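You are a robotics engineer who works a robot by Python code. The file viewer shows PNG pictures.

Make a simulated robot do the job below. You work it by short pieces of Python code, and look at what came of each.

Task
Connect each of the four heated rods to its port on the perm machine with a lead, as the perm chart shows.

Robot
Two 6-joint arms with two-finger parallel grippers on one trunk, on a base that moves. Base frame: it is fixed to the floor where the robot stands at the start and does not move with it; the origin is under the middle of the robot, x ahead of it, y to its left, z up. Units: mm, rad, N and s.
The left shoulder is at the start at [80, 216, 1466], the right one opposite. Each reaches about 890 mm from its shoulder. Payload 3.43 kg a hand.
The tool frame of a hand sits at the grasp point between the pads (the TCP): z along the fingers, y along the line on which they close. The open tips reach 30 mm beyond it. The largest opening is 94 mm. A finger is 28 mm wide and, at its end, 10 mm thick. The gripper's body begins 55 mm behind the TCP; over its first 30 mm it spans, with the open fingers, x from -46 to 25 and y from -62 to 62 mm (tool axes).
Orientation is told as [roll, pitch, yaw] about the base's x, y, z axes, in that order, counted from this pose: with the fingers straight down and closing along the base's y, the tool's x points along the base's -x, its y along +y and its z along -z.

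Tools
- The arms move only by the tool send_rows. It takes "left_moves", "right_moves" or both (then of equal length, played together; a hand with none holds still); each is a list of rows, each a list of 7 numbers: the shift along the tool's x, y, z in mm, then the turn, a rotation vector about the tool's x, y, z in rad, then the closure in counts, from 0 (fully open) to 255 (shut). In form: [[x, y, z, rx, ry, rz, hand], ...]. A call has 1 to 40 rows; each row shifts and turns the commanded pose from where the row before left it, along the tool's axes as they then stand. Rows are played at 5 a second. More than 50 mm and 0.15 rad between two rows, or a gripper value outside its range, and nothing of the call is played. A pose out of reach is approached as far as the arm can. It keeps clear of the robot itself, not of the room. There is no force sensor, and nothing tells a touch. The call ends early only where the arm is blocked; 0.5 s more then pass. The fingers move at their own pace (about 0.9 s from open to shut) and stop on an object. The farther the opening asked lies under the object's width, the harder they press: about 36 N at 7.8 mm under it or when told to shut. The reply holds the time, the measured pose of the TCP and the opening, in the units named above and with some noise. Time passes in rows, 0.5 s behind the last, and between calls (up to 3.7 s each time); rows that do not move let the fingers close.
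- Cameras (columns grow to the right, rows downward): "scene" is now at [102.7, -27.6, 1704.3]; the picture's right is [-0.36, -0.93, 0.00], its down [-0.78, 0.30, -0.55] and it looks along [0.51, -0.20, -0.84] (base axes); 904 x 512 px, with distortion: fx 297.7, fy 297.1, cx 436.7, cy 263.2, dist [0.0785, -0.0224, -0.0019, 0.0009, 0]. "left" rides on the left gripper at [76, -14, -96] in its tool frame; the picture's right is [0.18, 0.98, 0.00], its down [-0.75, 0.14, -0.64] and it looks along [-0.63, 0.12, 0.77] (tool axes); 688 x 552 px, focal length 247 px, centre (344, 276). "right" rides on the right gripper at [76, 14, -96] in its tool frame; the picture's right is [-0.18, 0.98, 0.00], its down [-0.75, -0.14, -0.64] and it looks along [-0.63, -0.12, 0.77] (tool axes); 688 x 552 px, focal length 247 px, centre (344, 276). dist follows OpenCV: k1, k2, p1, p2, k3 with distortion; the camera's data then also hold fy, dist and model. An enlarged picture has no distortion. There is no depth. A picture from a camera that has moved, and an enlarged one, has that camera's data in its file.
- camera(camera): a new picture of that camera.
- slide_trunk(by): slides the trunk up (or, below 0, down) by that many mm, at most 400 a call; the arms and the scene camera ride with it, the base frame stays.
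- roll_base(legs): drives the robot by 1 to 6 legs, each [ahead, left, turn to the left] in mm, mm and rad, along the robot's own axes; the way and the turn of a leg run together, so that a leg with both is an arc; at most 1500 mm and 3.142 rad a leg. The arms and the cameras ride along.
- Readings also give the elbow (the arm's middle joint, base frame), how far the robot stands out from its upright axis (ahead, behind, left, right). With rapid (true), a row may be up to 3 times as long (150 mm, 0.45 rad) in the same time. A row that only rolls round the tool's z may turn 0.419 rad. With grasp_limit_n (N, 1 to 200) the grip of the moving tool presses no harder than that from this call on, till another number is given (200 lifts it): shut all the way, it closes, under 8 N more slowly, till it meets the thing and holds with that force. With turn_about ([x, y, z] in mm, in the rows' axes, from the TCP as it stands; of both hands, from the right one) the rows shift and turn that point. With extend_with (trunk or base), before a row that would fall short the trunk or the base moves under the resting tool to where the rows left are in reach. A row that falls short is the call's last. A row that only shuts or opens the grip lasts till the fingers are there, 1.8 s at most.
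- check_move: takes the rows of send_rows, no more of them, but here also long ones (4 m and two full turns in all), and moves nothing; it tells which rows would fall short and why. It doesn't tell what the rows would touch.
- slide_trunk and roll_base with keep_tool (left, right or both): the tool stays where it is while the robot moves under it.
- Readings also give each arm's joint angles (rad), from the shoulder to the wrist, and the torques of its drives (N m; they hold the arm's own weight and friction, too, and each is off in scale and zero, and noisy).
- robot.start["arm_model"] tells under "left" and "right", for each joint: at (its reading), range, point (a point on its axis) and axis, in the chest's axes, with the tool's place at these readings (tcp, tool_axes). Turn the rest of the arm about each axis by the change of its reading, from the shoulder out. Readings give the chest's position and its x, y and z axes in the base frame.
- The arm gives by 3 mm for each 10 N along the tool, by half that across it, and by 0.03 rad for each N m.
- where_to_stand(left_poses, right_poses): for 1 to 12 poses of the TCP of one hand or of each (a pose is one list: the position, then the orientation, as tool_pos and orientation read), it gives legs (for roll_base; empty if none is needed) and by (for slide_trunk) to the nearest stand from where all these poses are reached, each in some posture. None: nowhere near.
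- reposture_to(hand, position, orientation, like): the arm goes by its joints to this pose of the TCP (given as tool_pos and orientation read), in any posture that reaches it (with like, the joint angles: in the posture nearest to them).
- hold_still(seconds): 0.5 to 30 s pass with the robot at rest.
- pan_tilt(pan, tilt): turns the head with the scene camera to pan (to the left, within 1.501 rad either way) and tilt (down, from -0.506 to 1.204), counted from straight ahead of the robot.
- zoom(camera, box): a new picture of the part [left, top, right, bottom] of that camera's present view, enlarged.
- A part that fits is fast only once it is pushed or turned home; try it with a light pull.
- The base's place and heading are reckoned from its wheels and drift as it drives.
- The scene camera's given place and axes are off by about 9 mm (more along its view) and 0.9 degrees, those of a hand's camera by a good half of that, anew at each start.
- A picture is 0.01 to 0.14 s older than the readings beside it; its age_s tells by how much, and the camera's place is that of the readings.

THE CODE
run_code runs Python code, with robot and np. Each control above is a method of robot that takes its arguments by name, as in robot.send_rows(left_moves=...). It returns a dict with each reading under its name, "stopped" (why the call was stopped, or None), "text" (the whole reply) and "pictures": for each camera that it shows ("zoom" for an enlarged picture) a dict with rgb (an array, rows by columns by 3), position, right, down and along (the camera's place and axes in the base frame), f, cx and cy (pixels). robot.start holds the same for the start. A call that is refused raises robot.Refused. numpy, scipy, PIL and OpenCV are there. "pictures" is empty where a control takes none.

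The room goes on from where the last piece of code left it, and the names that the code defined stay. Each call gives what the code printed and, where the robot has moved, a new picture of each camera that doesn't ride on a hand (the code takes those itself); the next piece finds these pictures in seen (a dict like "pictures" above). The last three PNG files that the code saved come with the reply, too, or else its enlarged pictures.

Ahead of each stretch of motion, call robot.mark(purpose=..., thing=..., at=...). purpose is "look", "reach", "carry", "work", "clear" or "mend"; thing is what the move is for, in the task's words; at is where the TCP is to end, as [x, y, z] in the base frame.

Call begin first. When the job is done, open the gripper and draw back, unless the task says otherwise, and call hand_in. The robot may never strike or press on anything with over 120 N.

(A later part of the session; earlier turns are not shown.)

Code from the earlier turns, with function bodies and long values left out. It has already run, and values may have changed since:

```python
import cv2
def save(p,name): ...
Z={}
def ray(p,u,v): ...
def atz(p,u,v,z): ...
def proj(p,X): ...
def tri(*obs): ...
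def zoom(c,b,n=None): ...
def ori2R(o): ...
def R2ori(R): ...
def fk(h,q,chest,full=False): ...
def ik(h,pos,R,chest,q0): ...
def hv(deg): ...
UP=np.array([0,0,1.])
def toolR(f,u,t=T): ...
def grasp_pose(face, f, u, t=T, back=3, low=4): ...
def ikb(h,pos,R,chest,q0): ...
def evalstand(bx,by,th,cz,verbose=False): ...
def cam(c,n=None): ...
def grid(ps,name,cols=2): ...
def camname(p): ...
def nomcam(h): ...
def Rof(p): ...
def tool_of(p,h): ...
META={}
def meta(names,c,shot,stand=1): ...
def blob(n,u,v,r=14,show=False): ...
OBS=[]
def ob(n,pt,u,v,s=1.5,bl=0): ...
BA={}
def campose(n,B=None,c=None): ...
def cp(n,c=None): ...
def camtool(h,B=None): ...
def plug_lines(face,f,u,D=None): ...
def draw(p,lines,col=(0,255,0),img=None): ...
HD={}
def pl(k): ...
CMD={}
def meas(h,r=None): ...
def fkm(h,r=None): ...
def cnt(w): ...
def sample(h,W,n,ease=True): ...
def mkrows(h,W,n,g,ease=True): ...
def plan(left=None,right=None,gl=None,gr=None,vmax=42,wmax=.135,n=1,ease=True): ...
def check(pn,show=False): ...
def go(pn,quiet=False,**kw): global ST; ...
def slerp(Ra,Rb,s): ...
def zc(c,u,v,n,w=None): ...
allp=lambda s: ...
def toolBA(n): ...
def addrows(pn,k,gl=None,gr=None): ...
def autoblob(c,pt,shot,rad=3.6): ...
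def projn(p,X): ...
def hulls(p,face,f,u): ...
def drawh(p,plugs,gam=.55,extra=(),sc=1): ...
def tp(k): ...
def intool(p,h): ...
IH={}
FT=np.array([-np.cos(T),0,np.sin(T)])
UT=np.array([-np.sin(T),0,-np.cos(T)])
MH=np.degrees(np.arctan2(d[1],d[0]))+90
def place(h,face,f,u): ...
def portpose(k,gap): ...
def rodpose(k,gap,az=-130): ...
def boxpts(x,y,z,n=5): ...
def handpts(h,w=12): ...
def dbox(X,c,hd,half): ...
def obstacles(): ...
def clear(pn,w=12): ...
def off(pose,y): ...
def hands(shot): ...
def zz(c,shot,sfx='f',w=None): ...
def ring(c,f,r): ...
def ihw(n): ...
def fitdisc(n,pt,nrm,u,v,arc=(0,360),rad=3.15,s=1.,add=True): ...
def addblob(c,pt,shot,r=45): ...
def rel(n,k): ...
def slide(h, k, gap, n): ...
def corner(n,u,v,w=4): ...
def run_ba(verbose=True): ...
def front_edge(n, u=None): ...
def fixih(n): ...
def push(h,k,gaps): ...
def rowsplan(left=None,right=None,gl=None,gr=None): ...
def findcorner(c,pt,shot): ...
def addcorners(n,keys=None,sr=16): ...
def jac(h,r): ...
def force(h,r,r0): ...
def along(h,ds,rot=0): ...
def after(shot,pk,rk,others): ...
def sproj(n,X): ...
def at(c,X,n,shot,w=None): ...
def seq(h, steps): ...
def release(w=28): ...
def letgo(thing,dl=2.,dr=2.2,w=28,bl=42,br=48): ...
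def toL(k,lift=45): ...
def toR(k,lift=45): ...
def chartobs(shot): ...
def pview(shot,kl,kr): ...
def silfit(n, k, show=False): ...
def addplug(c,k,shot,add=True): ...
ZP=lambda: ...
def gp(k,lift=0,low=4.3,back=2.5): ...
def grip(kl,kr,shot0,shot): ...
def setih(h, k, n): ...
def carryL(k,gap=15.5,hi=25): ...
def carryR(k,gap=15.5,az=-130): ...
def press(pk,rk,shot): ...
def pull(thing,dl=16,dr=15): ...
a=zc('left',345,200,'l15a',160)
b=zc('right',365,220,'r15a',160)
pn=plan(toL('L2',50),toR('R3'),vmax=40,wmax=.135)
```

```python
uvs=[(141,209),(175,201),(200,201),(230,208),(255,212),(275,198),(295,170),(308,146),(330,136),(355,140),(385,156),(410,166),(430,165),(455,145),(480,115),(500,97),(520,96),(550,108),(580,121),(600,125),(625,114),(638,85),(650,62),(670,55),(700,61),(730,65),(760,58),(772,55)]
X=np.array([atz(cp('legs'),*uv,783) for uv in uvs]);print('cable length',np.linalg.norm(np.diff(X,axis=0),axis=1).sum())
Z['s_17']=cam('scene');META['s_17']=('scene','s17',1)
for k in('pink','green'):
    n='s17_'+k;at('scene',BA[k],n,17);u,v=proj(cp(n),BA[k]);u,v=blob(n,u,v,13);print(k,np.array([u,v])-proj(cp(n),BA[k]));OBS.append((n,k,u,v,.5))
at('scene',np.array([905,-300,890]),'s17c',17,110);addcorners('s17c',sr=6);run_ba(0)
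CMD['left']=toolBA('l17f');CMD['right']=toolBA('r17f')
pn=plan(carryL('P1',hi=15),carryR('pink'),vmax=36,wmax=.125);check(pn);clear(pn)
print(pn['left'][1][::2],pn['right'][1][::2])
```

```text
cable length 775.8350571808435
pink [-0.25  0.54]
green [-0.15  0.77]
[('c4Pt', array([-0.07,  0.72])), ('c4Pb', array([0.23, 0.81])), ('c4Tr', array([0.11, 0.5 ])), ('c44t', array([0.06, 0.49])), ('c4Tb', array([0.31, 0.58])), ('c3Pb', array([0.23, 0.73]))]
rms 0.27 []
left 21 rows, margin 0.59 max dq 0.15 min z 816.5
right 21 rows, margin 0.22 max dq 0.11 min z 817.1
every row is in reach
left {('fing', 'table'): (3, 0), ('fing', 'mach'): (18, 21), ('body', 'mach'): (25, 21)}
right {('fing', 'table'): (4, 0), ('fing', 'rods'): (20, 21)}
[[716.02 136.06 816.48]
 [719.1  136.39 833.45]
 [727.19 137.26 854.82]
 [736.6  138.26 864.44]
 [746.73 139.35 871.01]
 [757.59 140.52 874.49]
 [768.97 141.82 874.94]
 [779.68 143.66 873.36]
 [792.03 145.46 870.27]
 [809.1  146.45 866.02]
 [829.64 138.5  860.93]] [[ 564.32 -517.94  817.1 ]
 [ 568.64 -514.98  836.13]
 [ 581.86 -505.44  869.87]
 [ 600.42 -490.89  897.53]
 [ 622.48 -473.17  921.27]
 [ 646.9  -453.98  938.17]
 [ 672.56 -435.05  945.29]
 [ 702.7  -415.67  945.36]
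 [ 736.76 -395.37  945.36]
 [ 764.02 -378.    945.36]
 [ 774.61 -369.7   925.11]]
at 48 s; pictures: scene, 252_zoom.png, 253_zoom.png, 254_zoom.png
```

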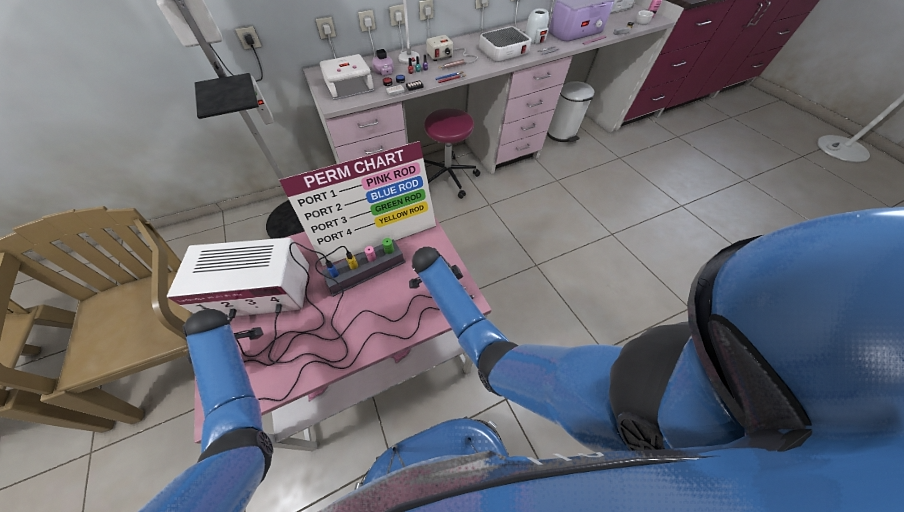

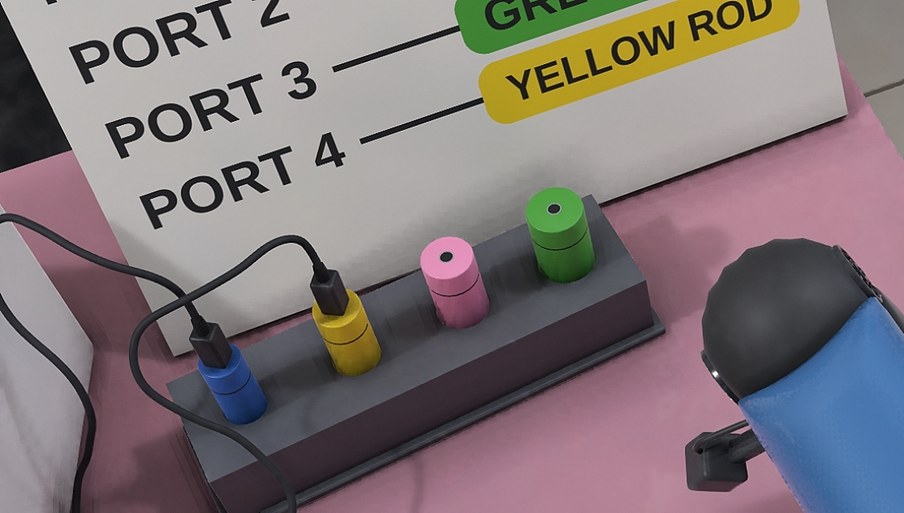

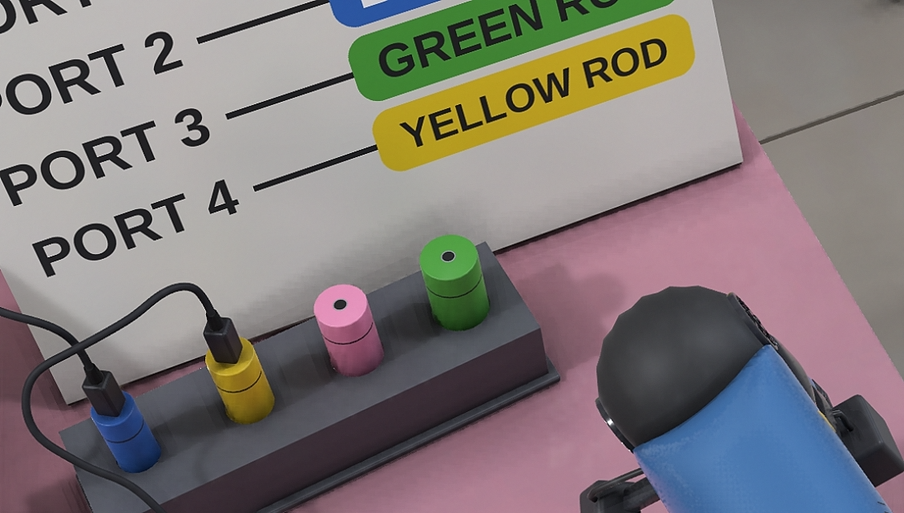

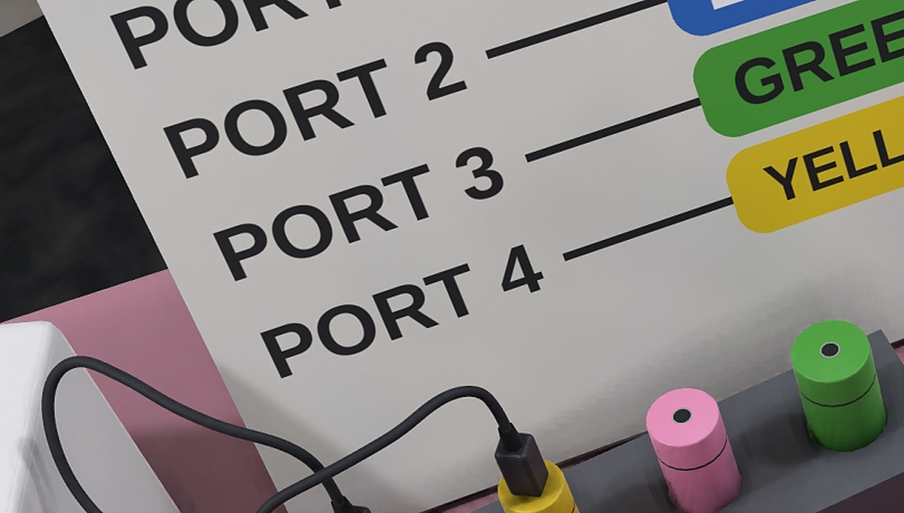

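```python
robot.mark(purpose='carry',thing='third lead to port 1 and the pink rod',at=[float(x) for x in portpose('P1',0)[0]])
go(pn);hands(18);zz('left',18);zz('right',18)
grid([drawh(cp('l18f'),[ihw('l18f')],extra=[ring(BA['P1'],hv(MH),3.25)]),drawh(cp('r18f'),[ihw('r18f')],extra=[ring(BA['pink'],UP,3.25),ring(BA['pink'],UP,13)])],'a.png')
save(zoom('scene',[160,210,500,450]),'all.png')
```

```text
left t 52.3 cmd [832.91 136.69 860.09] meas-cmd [0.69 0.91 0.21] rot mrad [-0.59  2.89  3.22] w 11.3 tq [3.0, 19.42, -2.11, 8.39, 0.31, 0.09, 0.15]
right t 52.3 cmd [ 775.65 -368.8   921.36] meas-cmd [-1.45 -1.5  -1.36] rot mrad [-2.52  5.48 -5.64] w 11.0 tq [-0.79, 17.31, 0.32, 6.78, 0.85, -0.17, 0.12]
at 52 s; pictures: scene, hands.png, a.png, all.png
```

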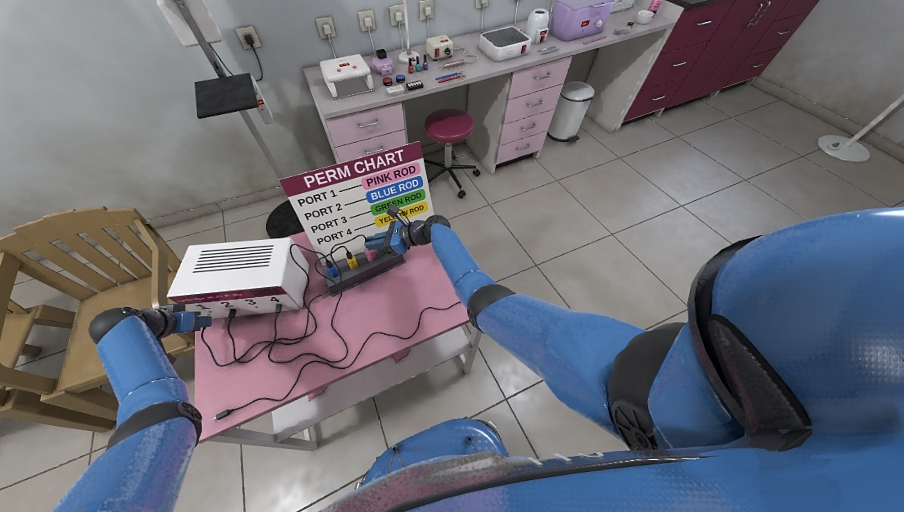

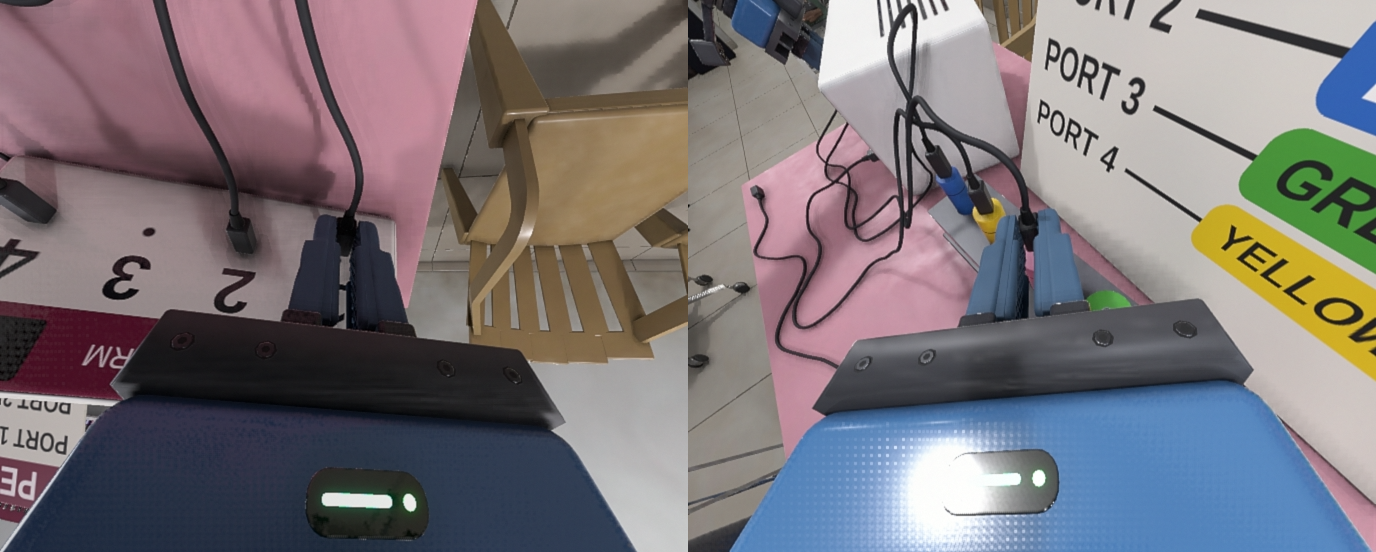

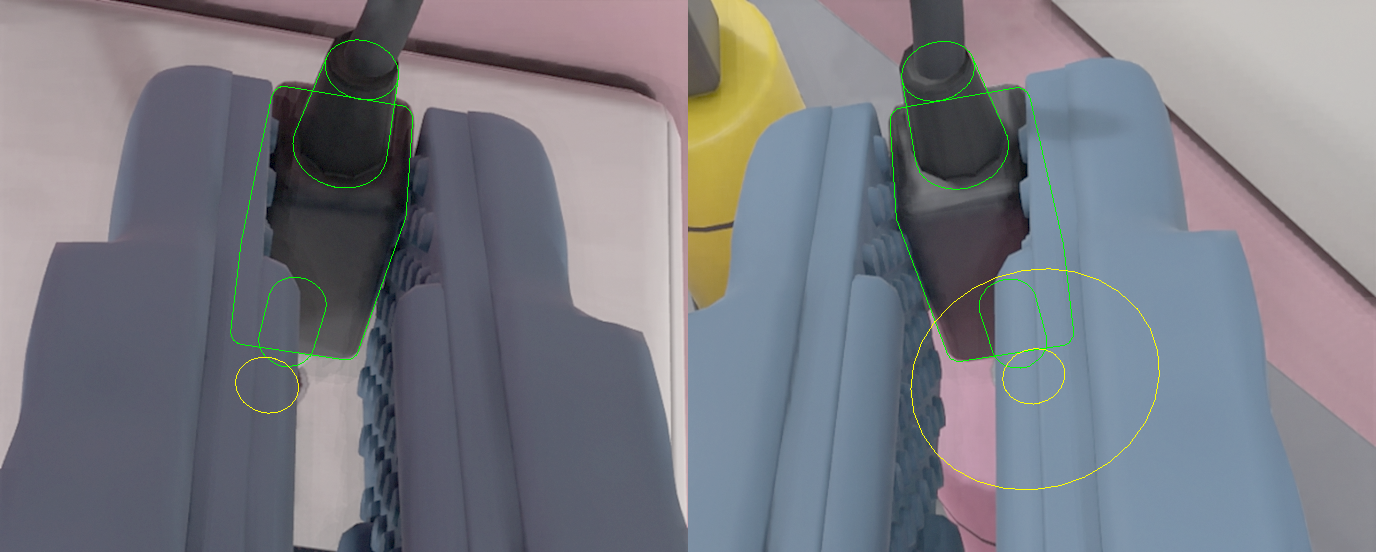

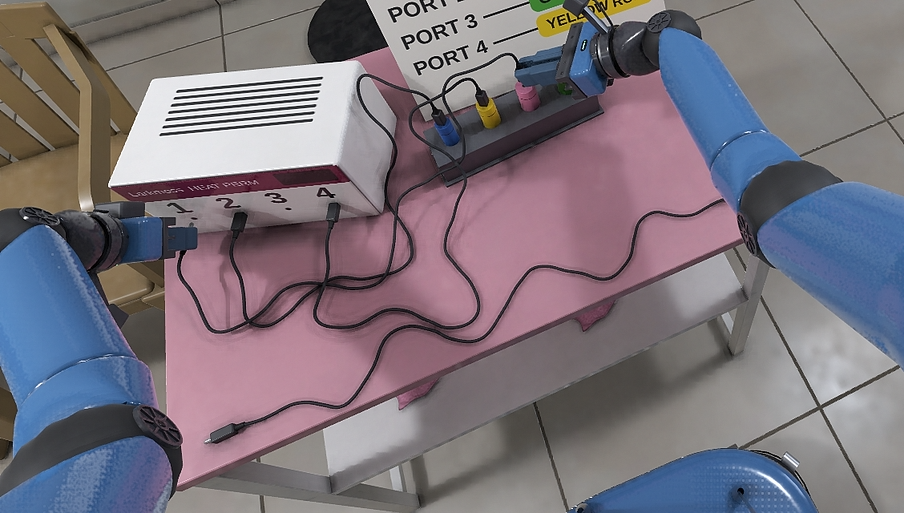

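```python
addblob('left','P3',18);chartobs(18)
Z['s_18']=cam('scene');META['s_18']=('scene','s18',1)
for k in('P1','P3'):
    n='s18_'+k;at('scene',BA[k],n,18);u,v=proj(cp(n),BA[k]);u,v=blob(n,u,v,13);print(k,np.array([u,v])-proj(cp(n),BA[k]));OBS.append((n,k,u,v,.5))
at('scene',np.array([905,-300,890]),'s18c',18,110);addcorners('s18c',sr=6)
run_ba(0);fixih('l18f');fixih('r18f');rel('l18f','P1');rel('r18f','pink');print(BA['shot_l18'],BA['shot_r18'])
at('scene',BA['P1'],'s18p',18,40);at('scene',BA['pink']+[0,0,15],'s18q',18,40)
zc('left',341,258,'l18g',45);zc('right',345,262,'r18g',45);META['l18g']=META['l_18'];META['r18g']=META['r_18']
grid([drawh(cp('l18g'),[ihw('l18f')],extra=[ring(BA['P1'],hv(MH),3.25),ring(BA['P1'],hv(MH),3.9)]),drawh(cp('r18g'),[ihw('r18f')],extra=[ring(BA['pink'],UP,3.25),ring(BA['pink'],UP,3.9),ring(BA['pink'],UP,13)])],'a.png')
grid([drawh(cp('s18q'),[ihw('r18f')],extra=[ring(BA['pink'],UP,13)]),drawh(cp('s18p'),[ihw('l18f')],extra=[ring(BA[k],hv(MH),3.25) for k in('P1',)])],'b.png',1)
```

```text
l18_P3 P3 centre [352.9  273.71] pred [344.31 276.09] radius 3.23 res 0.3
[('c4Pt', array([-2.15, -3.98])), ('c4Pb', array([-1.75, -3.48])), ('c4Tr', array([-1.72, -3.82])), ('c44t', array([-1.52, -3.66])), ('c4Tb', array([-1.62, -3.46])), ('c3Pb', array([-1.89, -4.54]))]
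P1 [0.13 0.5 ]
P3 [-0.11  0.18]
[('c4Pt', array([-0.26,  0.59])), ('c4Pb', array([-0.04,  0.7 ])), ('c4Tr', array([-0.1 ,  0.37])), ('c44t', array([-0.13,  0.36])), ('c4Tb', array([0.06, 0.46])), ('c3Pb', array([-0.05,  0.58]))]
rms 0.26 []
l18f front edge 356.8 356.8 shift 0.0 (np.float64(356.797120469553), np.float64(356.79480766121674))
r18f front edge 360.5 359.3 shift 0.12 (np.float64(360.53356371318716), np.float64(360.4583936389416))
l18f P1 target in plug frame (f,s,u) [15.79 -0.21  0.07] axis err mrad (s,u) [-3.96  2.08]
r18f pink target in plug frame (f,s,u) [15.21 -0.02 -1.27] axis err mrad (s,u) [ 3.27 -3.78]
[-0.32 -0.4   0.46 -0.18 -0.02 -0.15] [ 0.1  -0.32 -0.55 -0.53  0.16  0.09]
at 52 s; pictures: a.png, b.png
```

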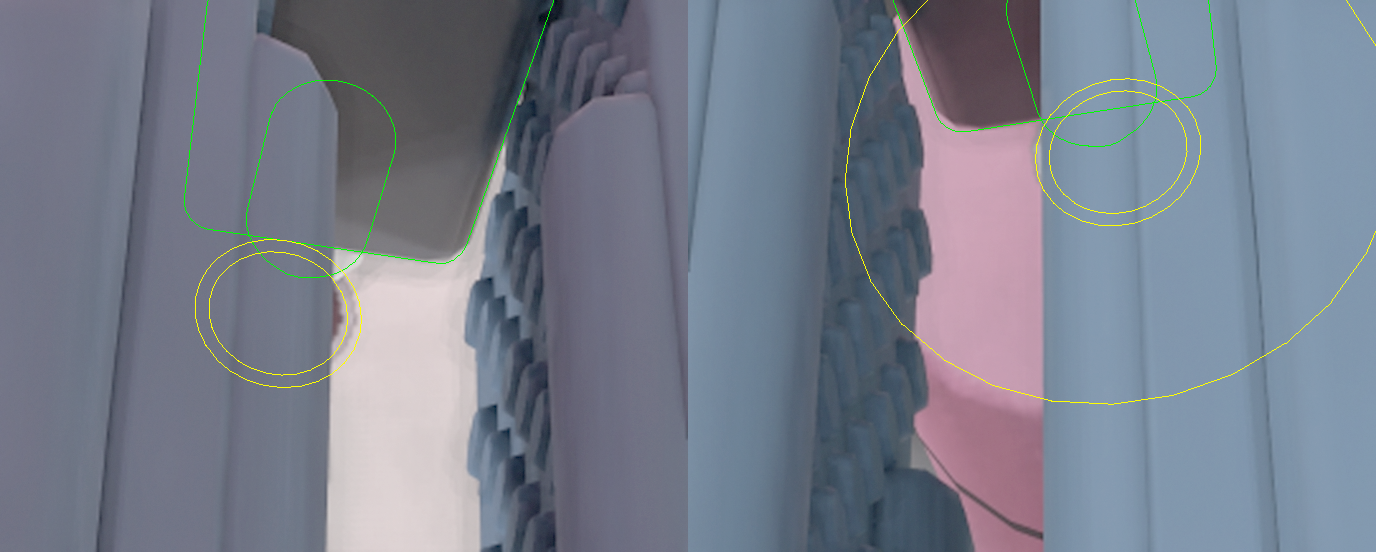

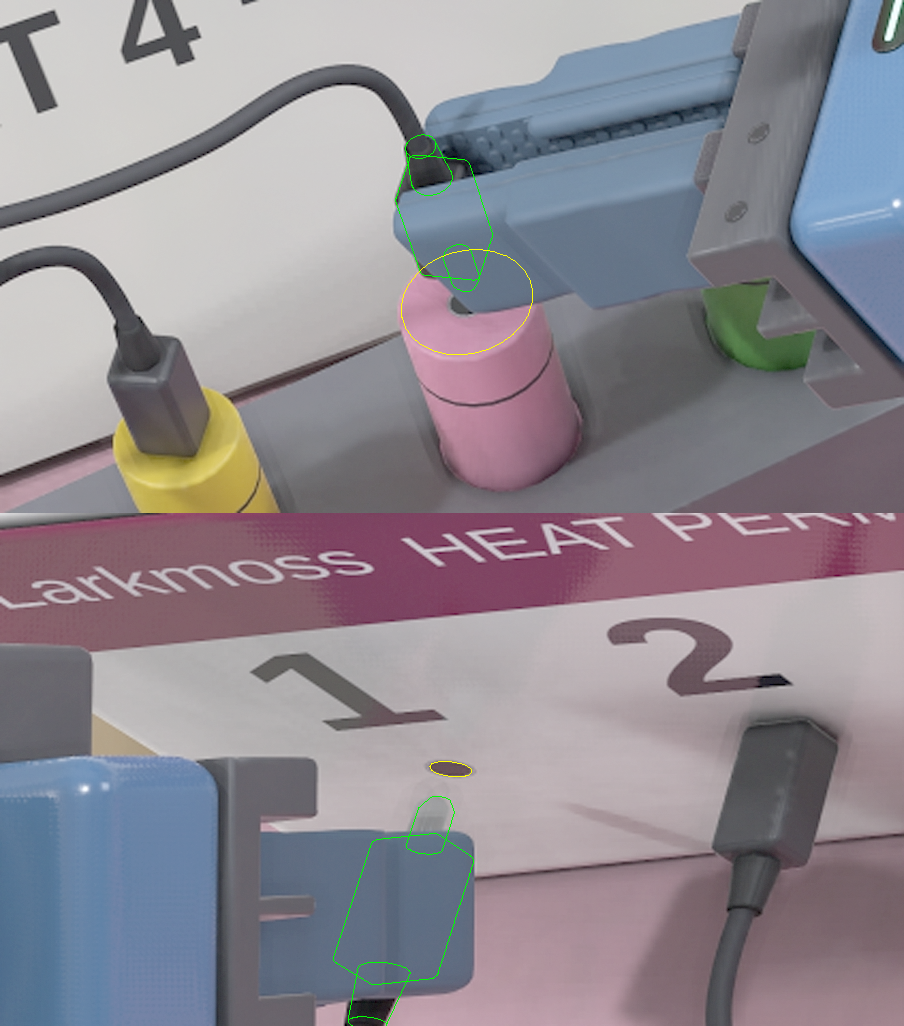

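```python
press('P1','pink',18)
after(19,'P1','pink',['P3'])
```

```text
left t 54.4 cmd [858.12 124.15 859.76] meas-cmd [-11.32   5.65   0.14] rot mrad [12.18 17.69  1.07] w 11.3 tq [-5.06, 27.72, -1.99, 12.62, 3.01, 2.61, 0.23]
right t 54.4 cmd [ 776.07 -368.27  893.43] meas-cmd [-0.67 -0.73 12.27] rot mrad [ 11.44 -29.06   4.77] w 11.0 tq [-1.76, 5.54, 0.19, -1.4, -2.61, 0.18, 0.01]
[16.66 -9.78  0.68] [  2.05   1.67 -20.41]
l19_P3 P3 centre [334.98 269.22] pred [344.05 276.31] radius 3.26 res 0.35
[('c4Pt', array([5.29, 7.2 ])), ('c4Pb', array([4.94, 6.37])), ('c4Tr', array([4.76, 7.71])), ('c44t', array([4.62, 7.85])), ('c4Tb', array([4.68, 6.7 ])), ('c3Pb', array([5.63, 8.29]))]
rms 0.26 []
l19f P1 target in plug frame (f,s,u) [-0.3   0.59  0.32] axis err mrad (s,u) [-2.85 10.13]
r19f pink target in plug frame (f,s,u) [1.19 0.37 0.06] axis err mrad (s,u) [-11.47  11.27]
(np.float64(356.3412450207489), np.float64(356.94452737345165)) (np.float64(379.79104222852123), np.float64(360.5867433024433))
at 54 s; pictures: scene, hands.png, a.png, b.png
```

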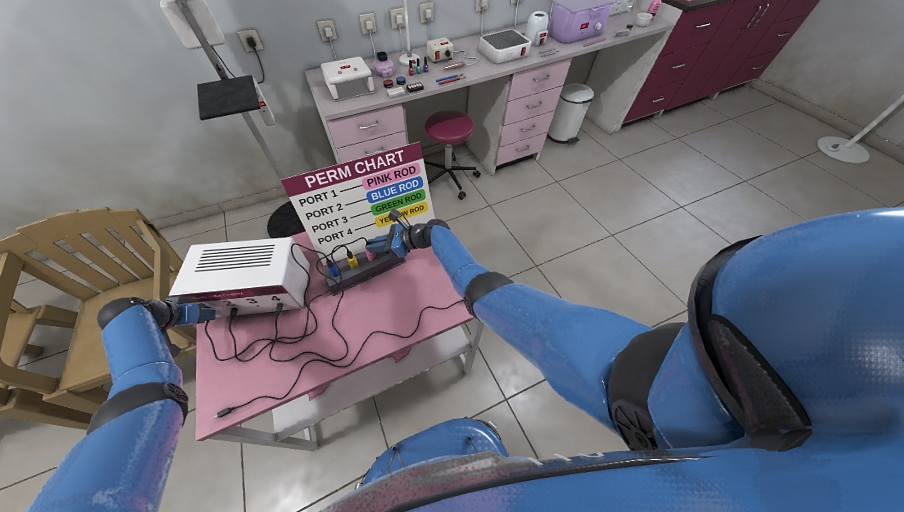

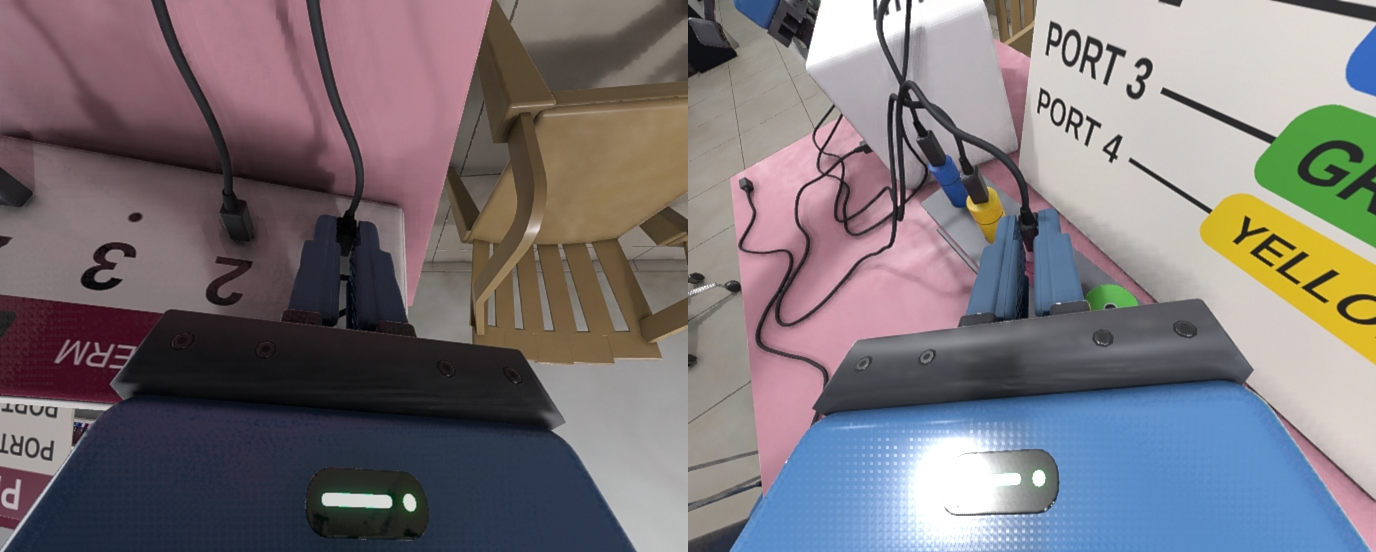

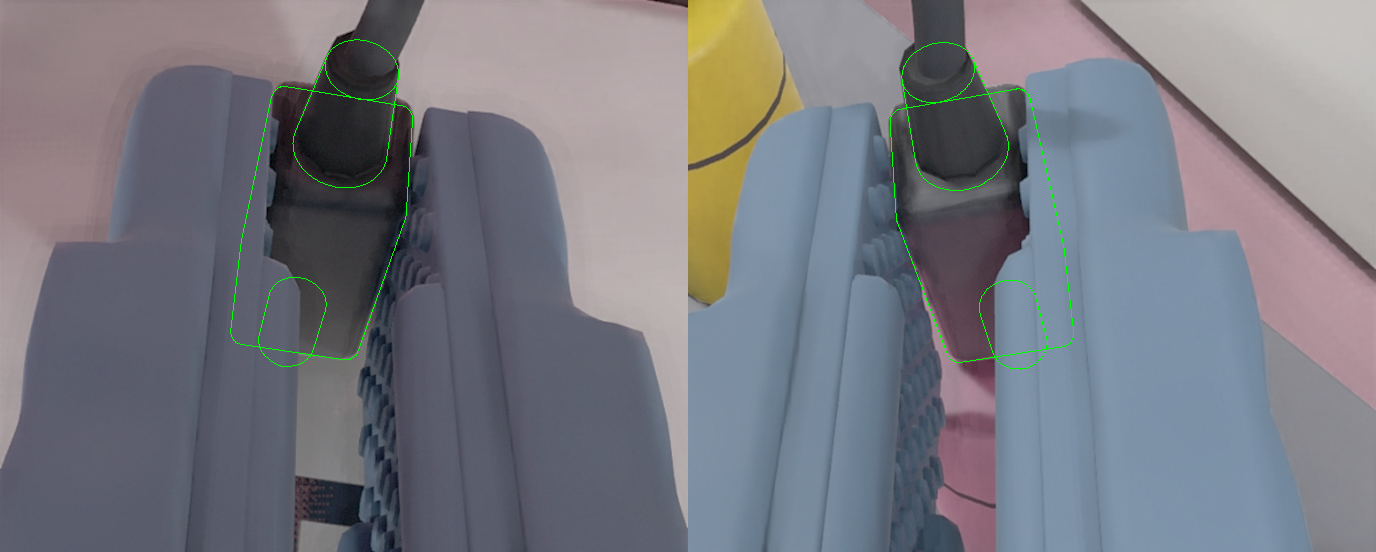

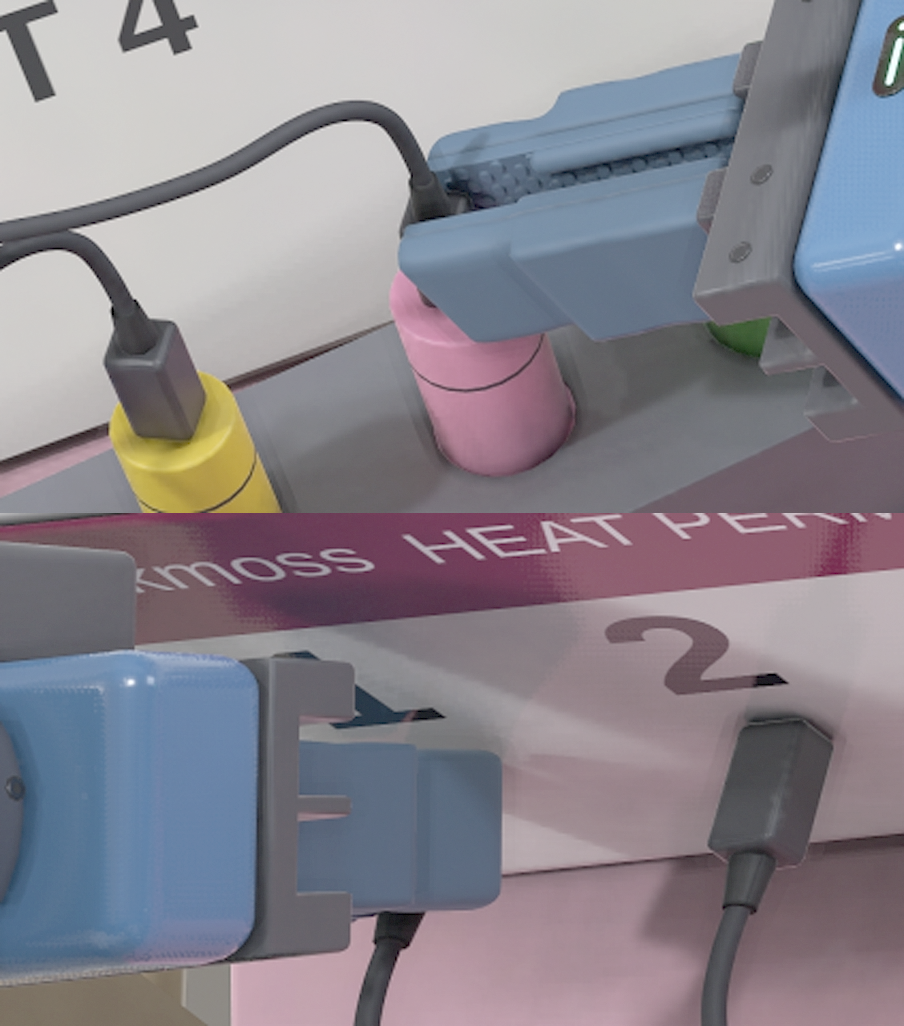

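```python
def rimview(n,ih,r):
    p=intool(Z[n],'right');F,f,u=ih
    img=drawh(p,[ih],extra=[ring(F,f,r),ring(F+15*f,f,r+.5)]);return cv2.resize(img[280:552,200:400],None,fx=2.2,fy=2.2,interpolation=cv2.INTER_CUBIC)
def refit(n,F0):
    keep=IH['right'];IH['right']=(np.array(F0),FT,UT);fixih(n);o=IH['right'];IH['right']=keep;return o
ib=refit('r5f',[-12.8,0,38.7]);iy=refit('r12f',[-12.61,0,38.84])
grid([rimview('r7f',ib,10),rimview('r13f',iy,11.5),rimview('r19f',IH['right'],13)],'a.png',3)
at('scene',BA['pink']+[0,0,3],'s19r',19,22)
grid([drawh(cp('s19r'),[]),drawh(cp('s19r'),[ihw('r19f')],extra=[ring(BA['pink'],UP,13)])],'b.png',1)
```

```text
r5f front edge 363.5 353.4 shift 1.01 (np.float64(363.4579992602721), np.float64(362.9022405757882))
r12f front edge 354.2 350.9 shift 0.33 (np.float64(354.1692950472058), np.float64(353.97796763793315))
at 54 s; pictures: a.png, b.png
```

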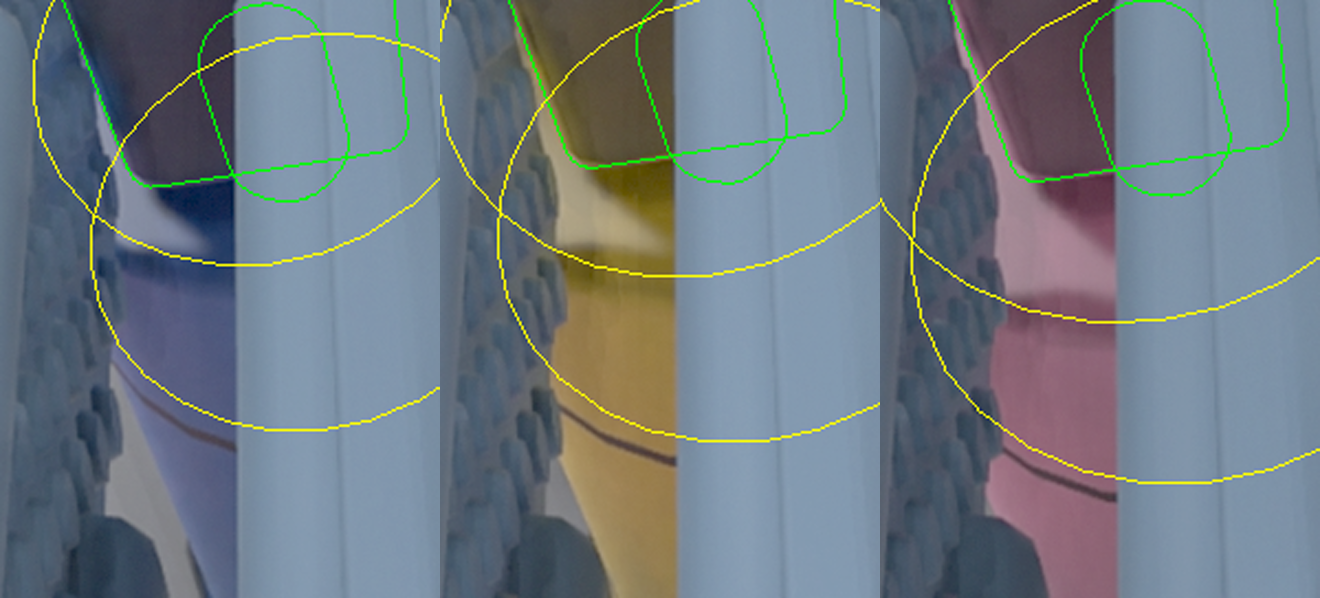

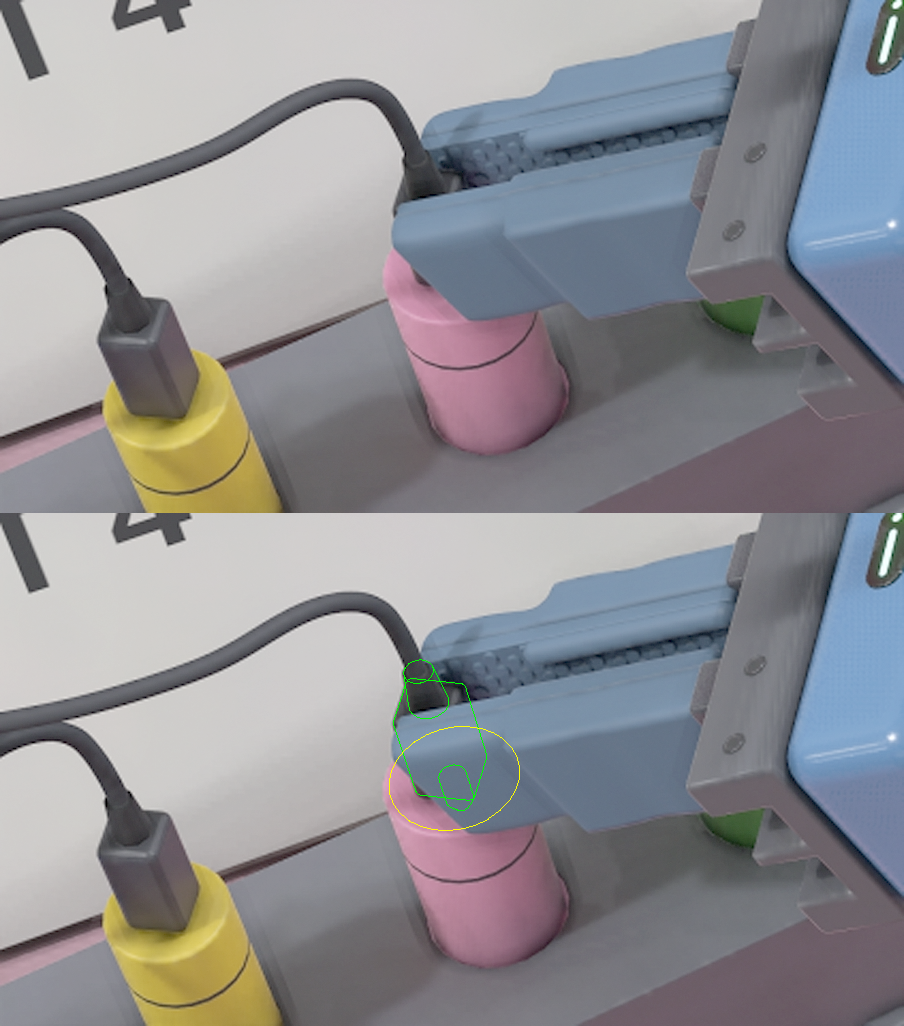

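```python
pull('the third lead',dl=16.5,dr=16)
after(20,'P1','pink',['P3'])
grid([rimview('r19f',IH['right'],13),rimview('r20f',IH['right'],13)],'a.png',2)
```

```text
left t 55.9 cmd [843.71 131.32 860.16] meas-cmd [ 2.59 -1.22 -0.66] rot mrad [ 0.21 -8.74  1.54] w 11.3 tq [4.73, 19.44, -2.02, 7.15, -0.13, -0.51, 0.12]
right t 55.9 cmd [ 775.81 -368.58  909.02] meas-cmd [-0.01 -0.02 -1.82] rot mrad [-1.45  0.87 -0.52] w 11.0 tq [-0.6, 18.23, 0.39, 6.85, 1.09, -0.1, -0.04]
l20_P3 P3 centre [339.83 260.97] pred [344.29 276.08] radius 3.25 res 0.34
[('c4Pt', array([0.09, 0.09])), ('c4Pb', array([0.26, 0.11])), ('c4Tr', array([-0.09, -0.24])), ('c44t', array([-0.02, -0.25])), ('c4Tb', array([0.1, 0. ])), ('c3Pb', array([ 0.18, -0.09]))]
rms 0.26 []
l20f P1 target in plug frame (f,s,u) [0.19 0.46 0.07] axis err mrad (s,u) [-3.89 -4.57]
r20f pink target in plug frame (f,s,u) [ 3.06 -0.12 -0.02] axis err mrad (s,u) [ 0.83 -5.48]
(np.float64(356.30719124970926), np.float64(356.86629132116235)) (np.float64(379.43303380004846), np.float64(360.5261472946437))
at 56 s; pictures: scene, hands.png, b.png, a.png
```

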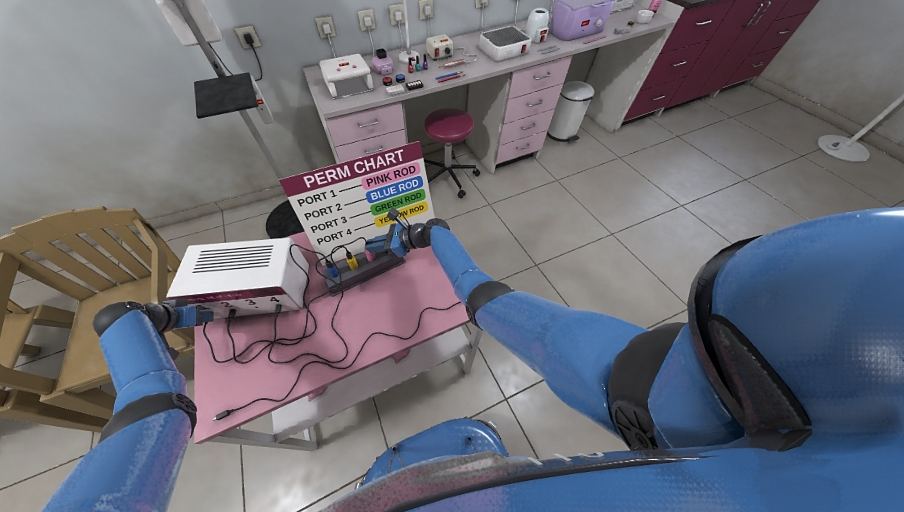

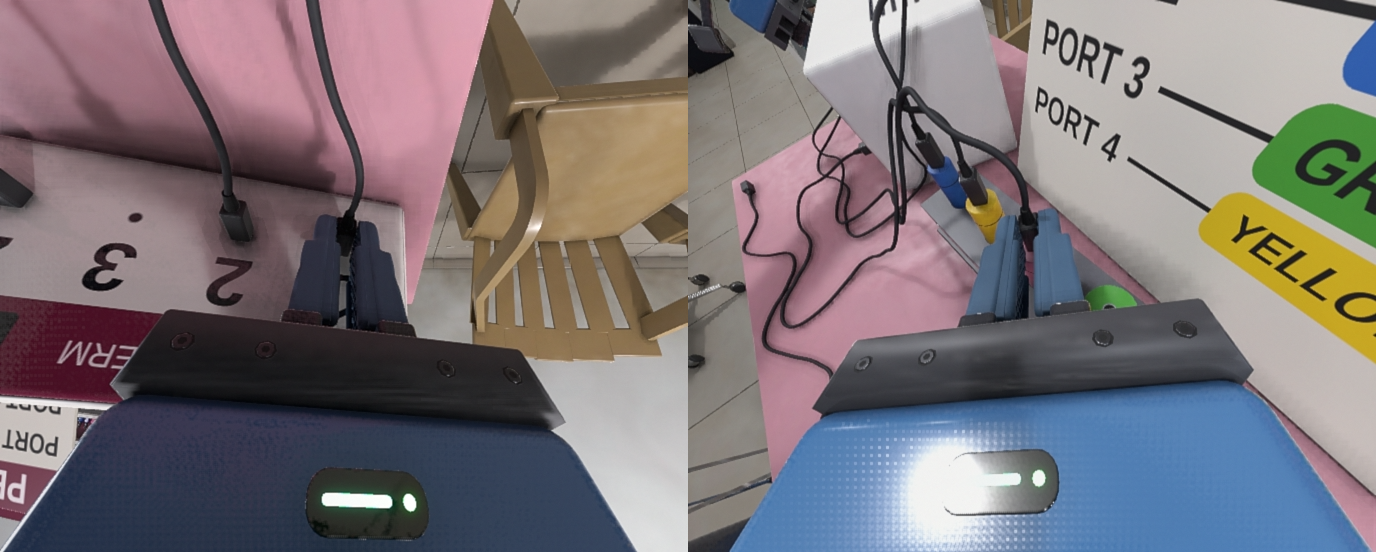

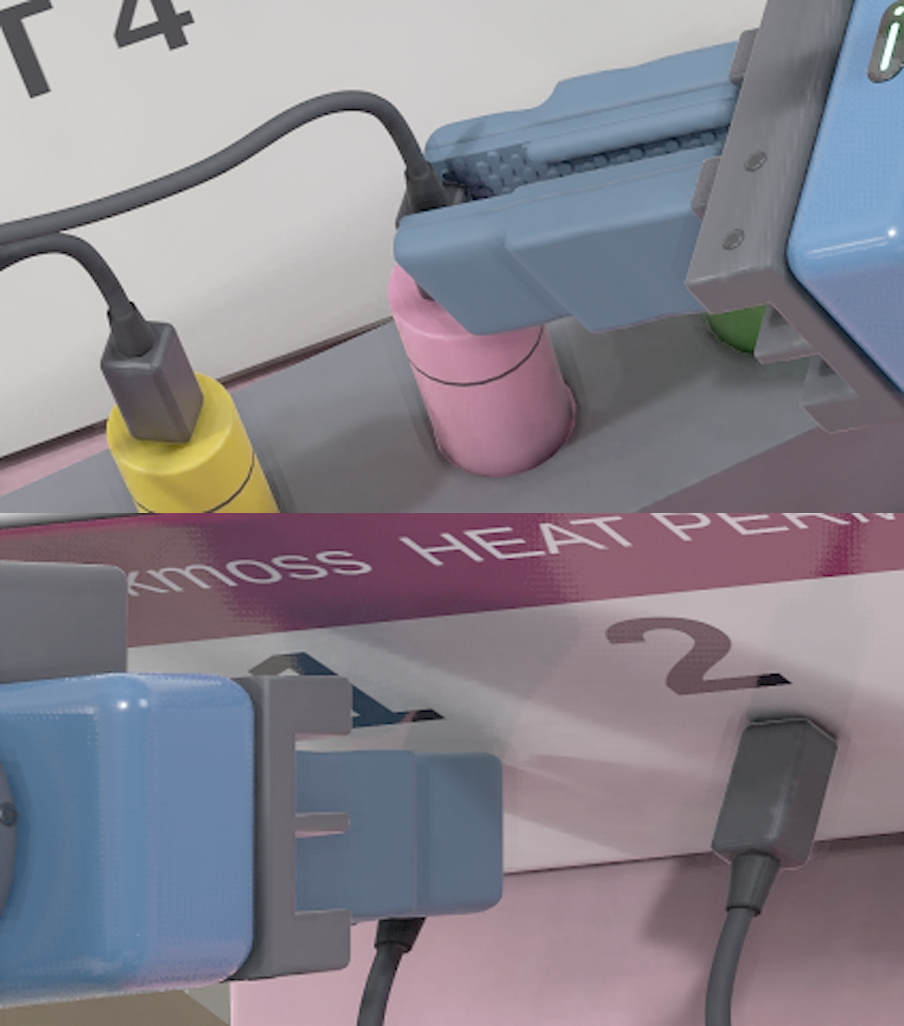

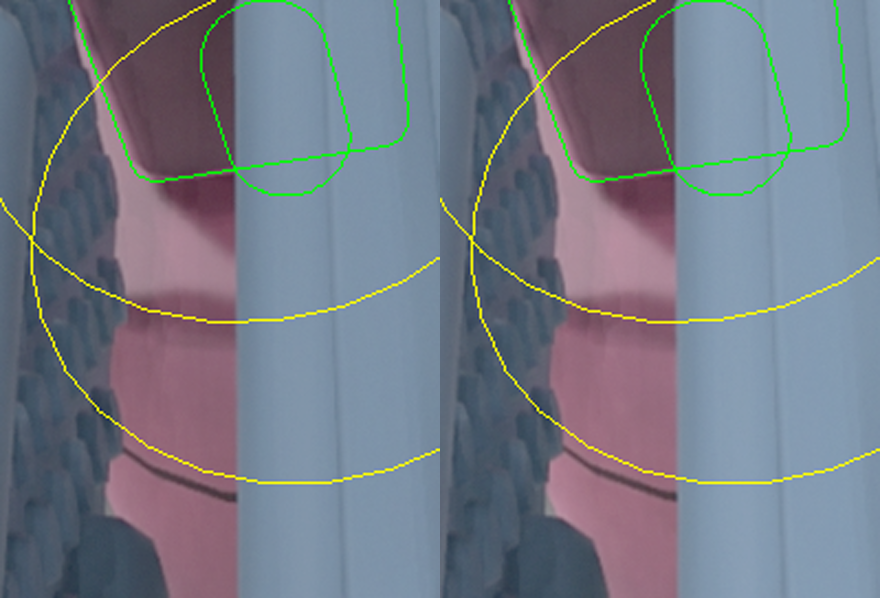

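```python
letgo('plugs in port 1 and the pink rod',dl=3,dr=2.)
hands(21);chartobs(21);addblob('left','P3',21);run_ba(0)
a=zc('left',300,210,'l21a',220);b=zc('right',365,220,'r21a',160);META['l21a']=META['l_21'];META['r21a']=META['r_21']
grid([a,b],'a.png')
pn=plan(toL('L4'),toR('R4'),vmax=40,wmax=.135);check(pn);clear(pn,28)
zoom('right',[490,150,688,330],'r21y');META['r21y']=META['r_21'];META['s11d']=META['s_11']
grid([Z['r21y'],Z['s11d']],'b.png')
```

```text
left t 58.7 cmd [830.6  137.89 898.26] meas-cmd [-0.8   0.41 -0.36] rot mrad [ 3.74 -1.56  0.52] w 28.1 tq [2.52, 19.57, -2.35, 8.1, 0.34, 0.21, 0.15]
right t 58.7 cmd [ 747.8  -401.77  927.47] meas-cmd [ 0.2  -1.43 -1.17] rot mrad [ 0.07 -0.43 -0.52] w 28.2 tq [-0.99, 16.72, 0.17, 6.51, 0.87, 0.02, 0.03]
[('c4Pt', array([ 0.04, -2.51])), ('c4Pb', array([ 0.3 , -2.45])), ('c4Tr', array([-0.  , -3.28])), ('c44t', array([-0.07, -3.57])), ('c4Tb', array([ 0.2 , -3.17])), ('c3Pb', array([ 0.13, -2.71]))]
l21_P3 P3 centre [352.84 268.32] pred [344.26 275.92] radius 3.25 res 0.25
rms 0.25 []
left 17 rows, margin 0.39 max dq 0.15 min z 860.7
right 17 rows, margin 0.21 max dq 0.12 min z 860.7
every row is in reach
left {('fing', 'mach'): (21, 0)}
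right {('fing', 'rods'): (26, 1)}
at 59 s; pictures: scene, hands.png, a.png, b.png
```

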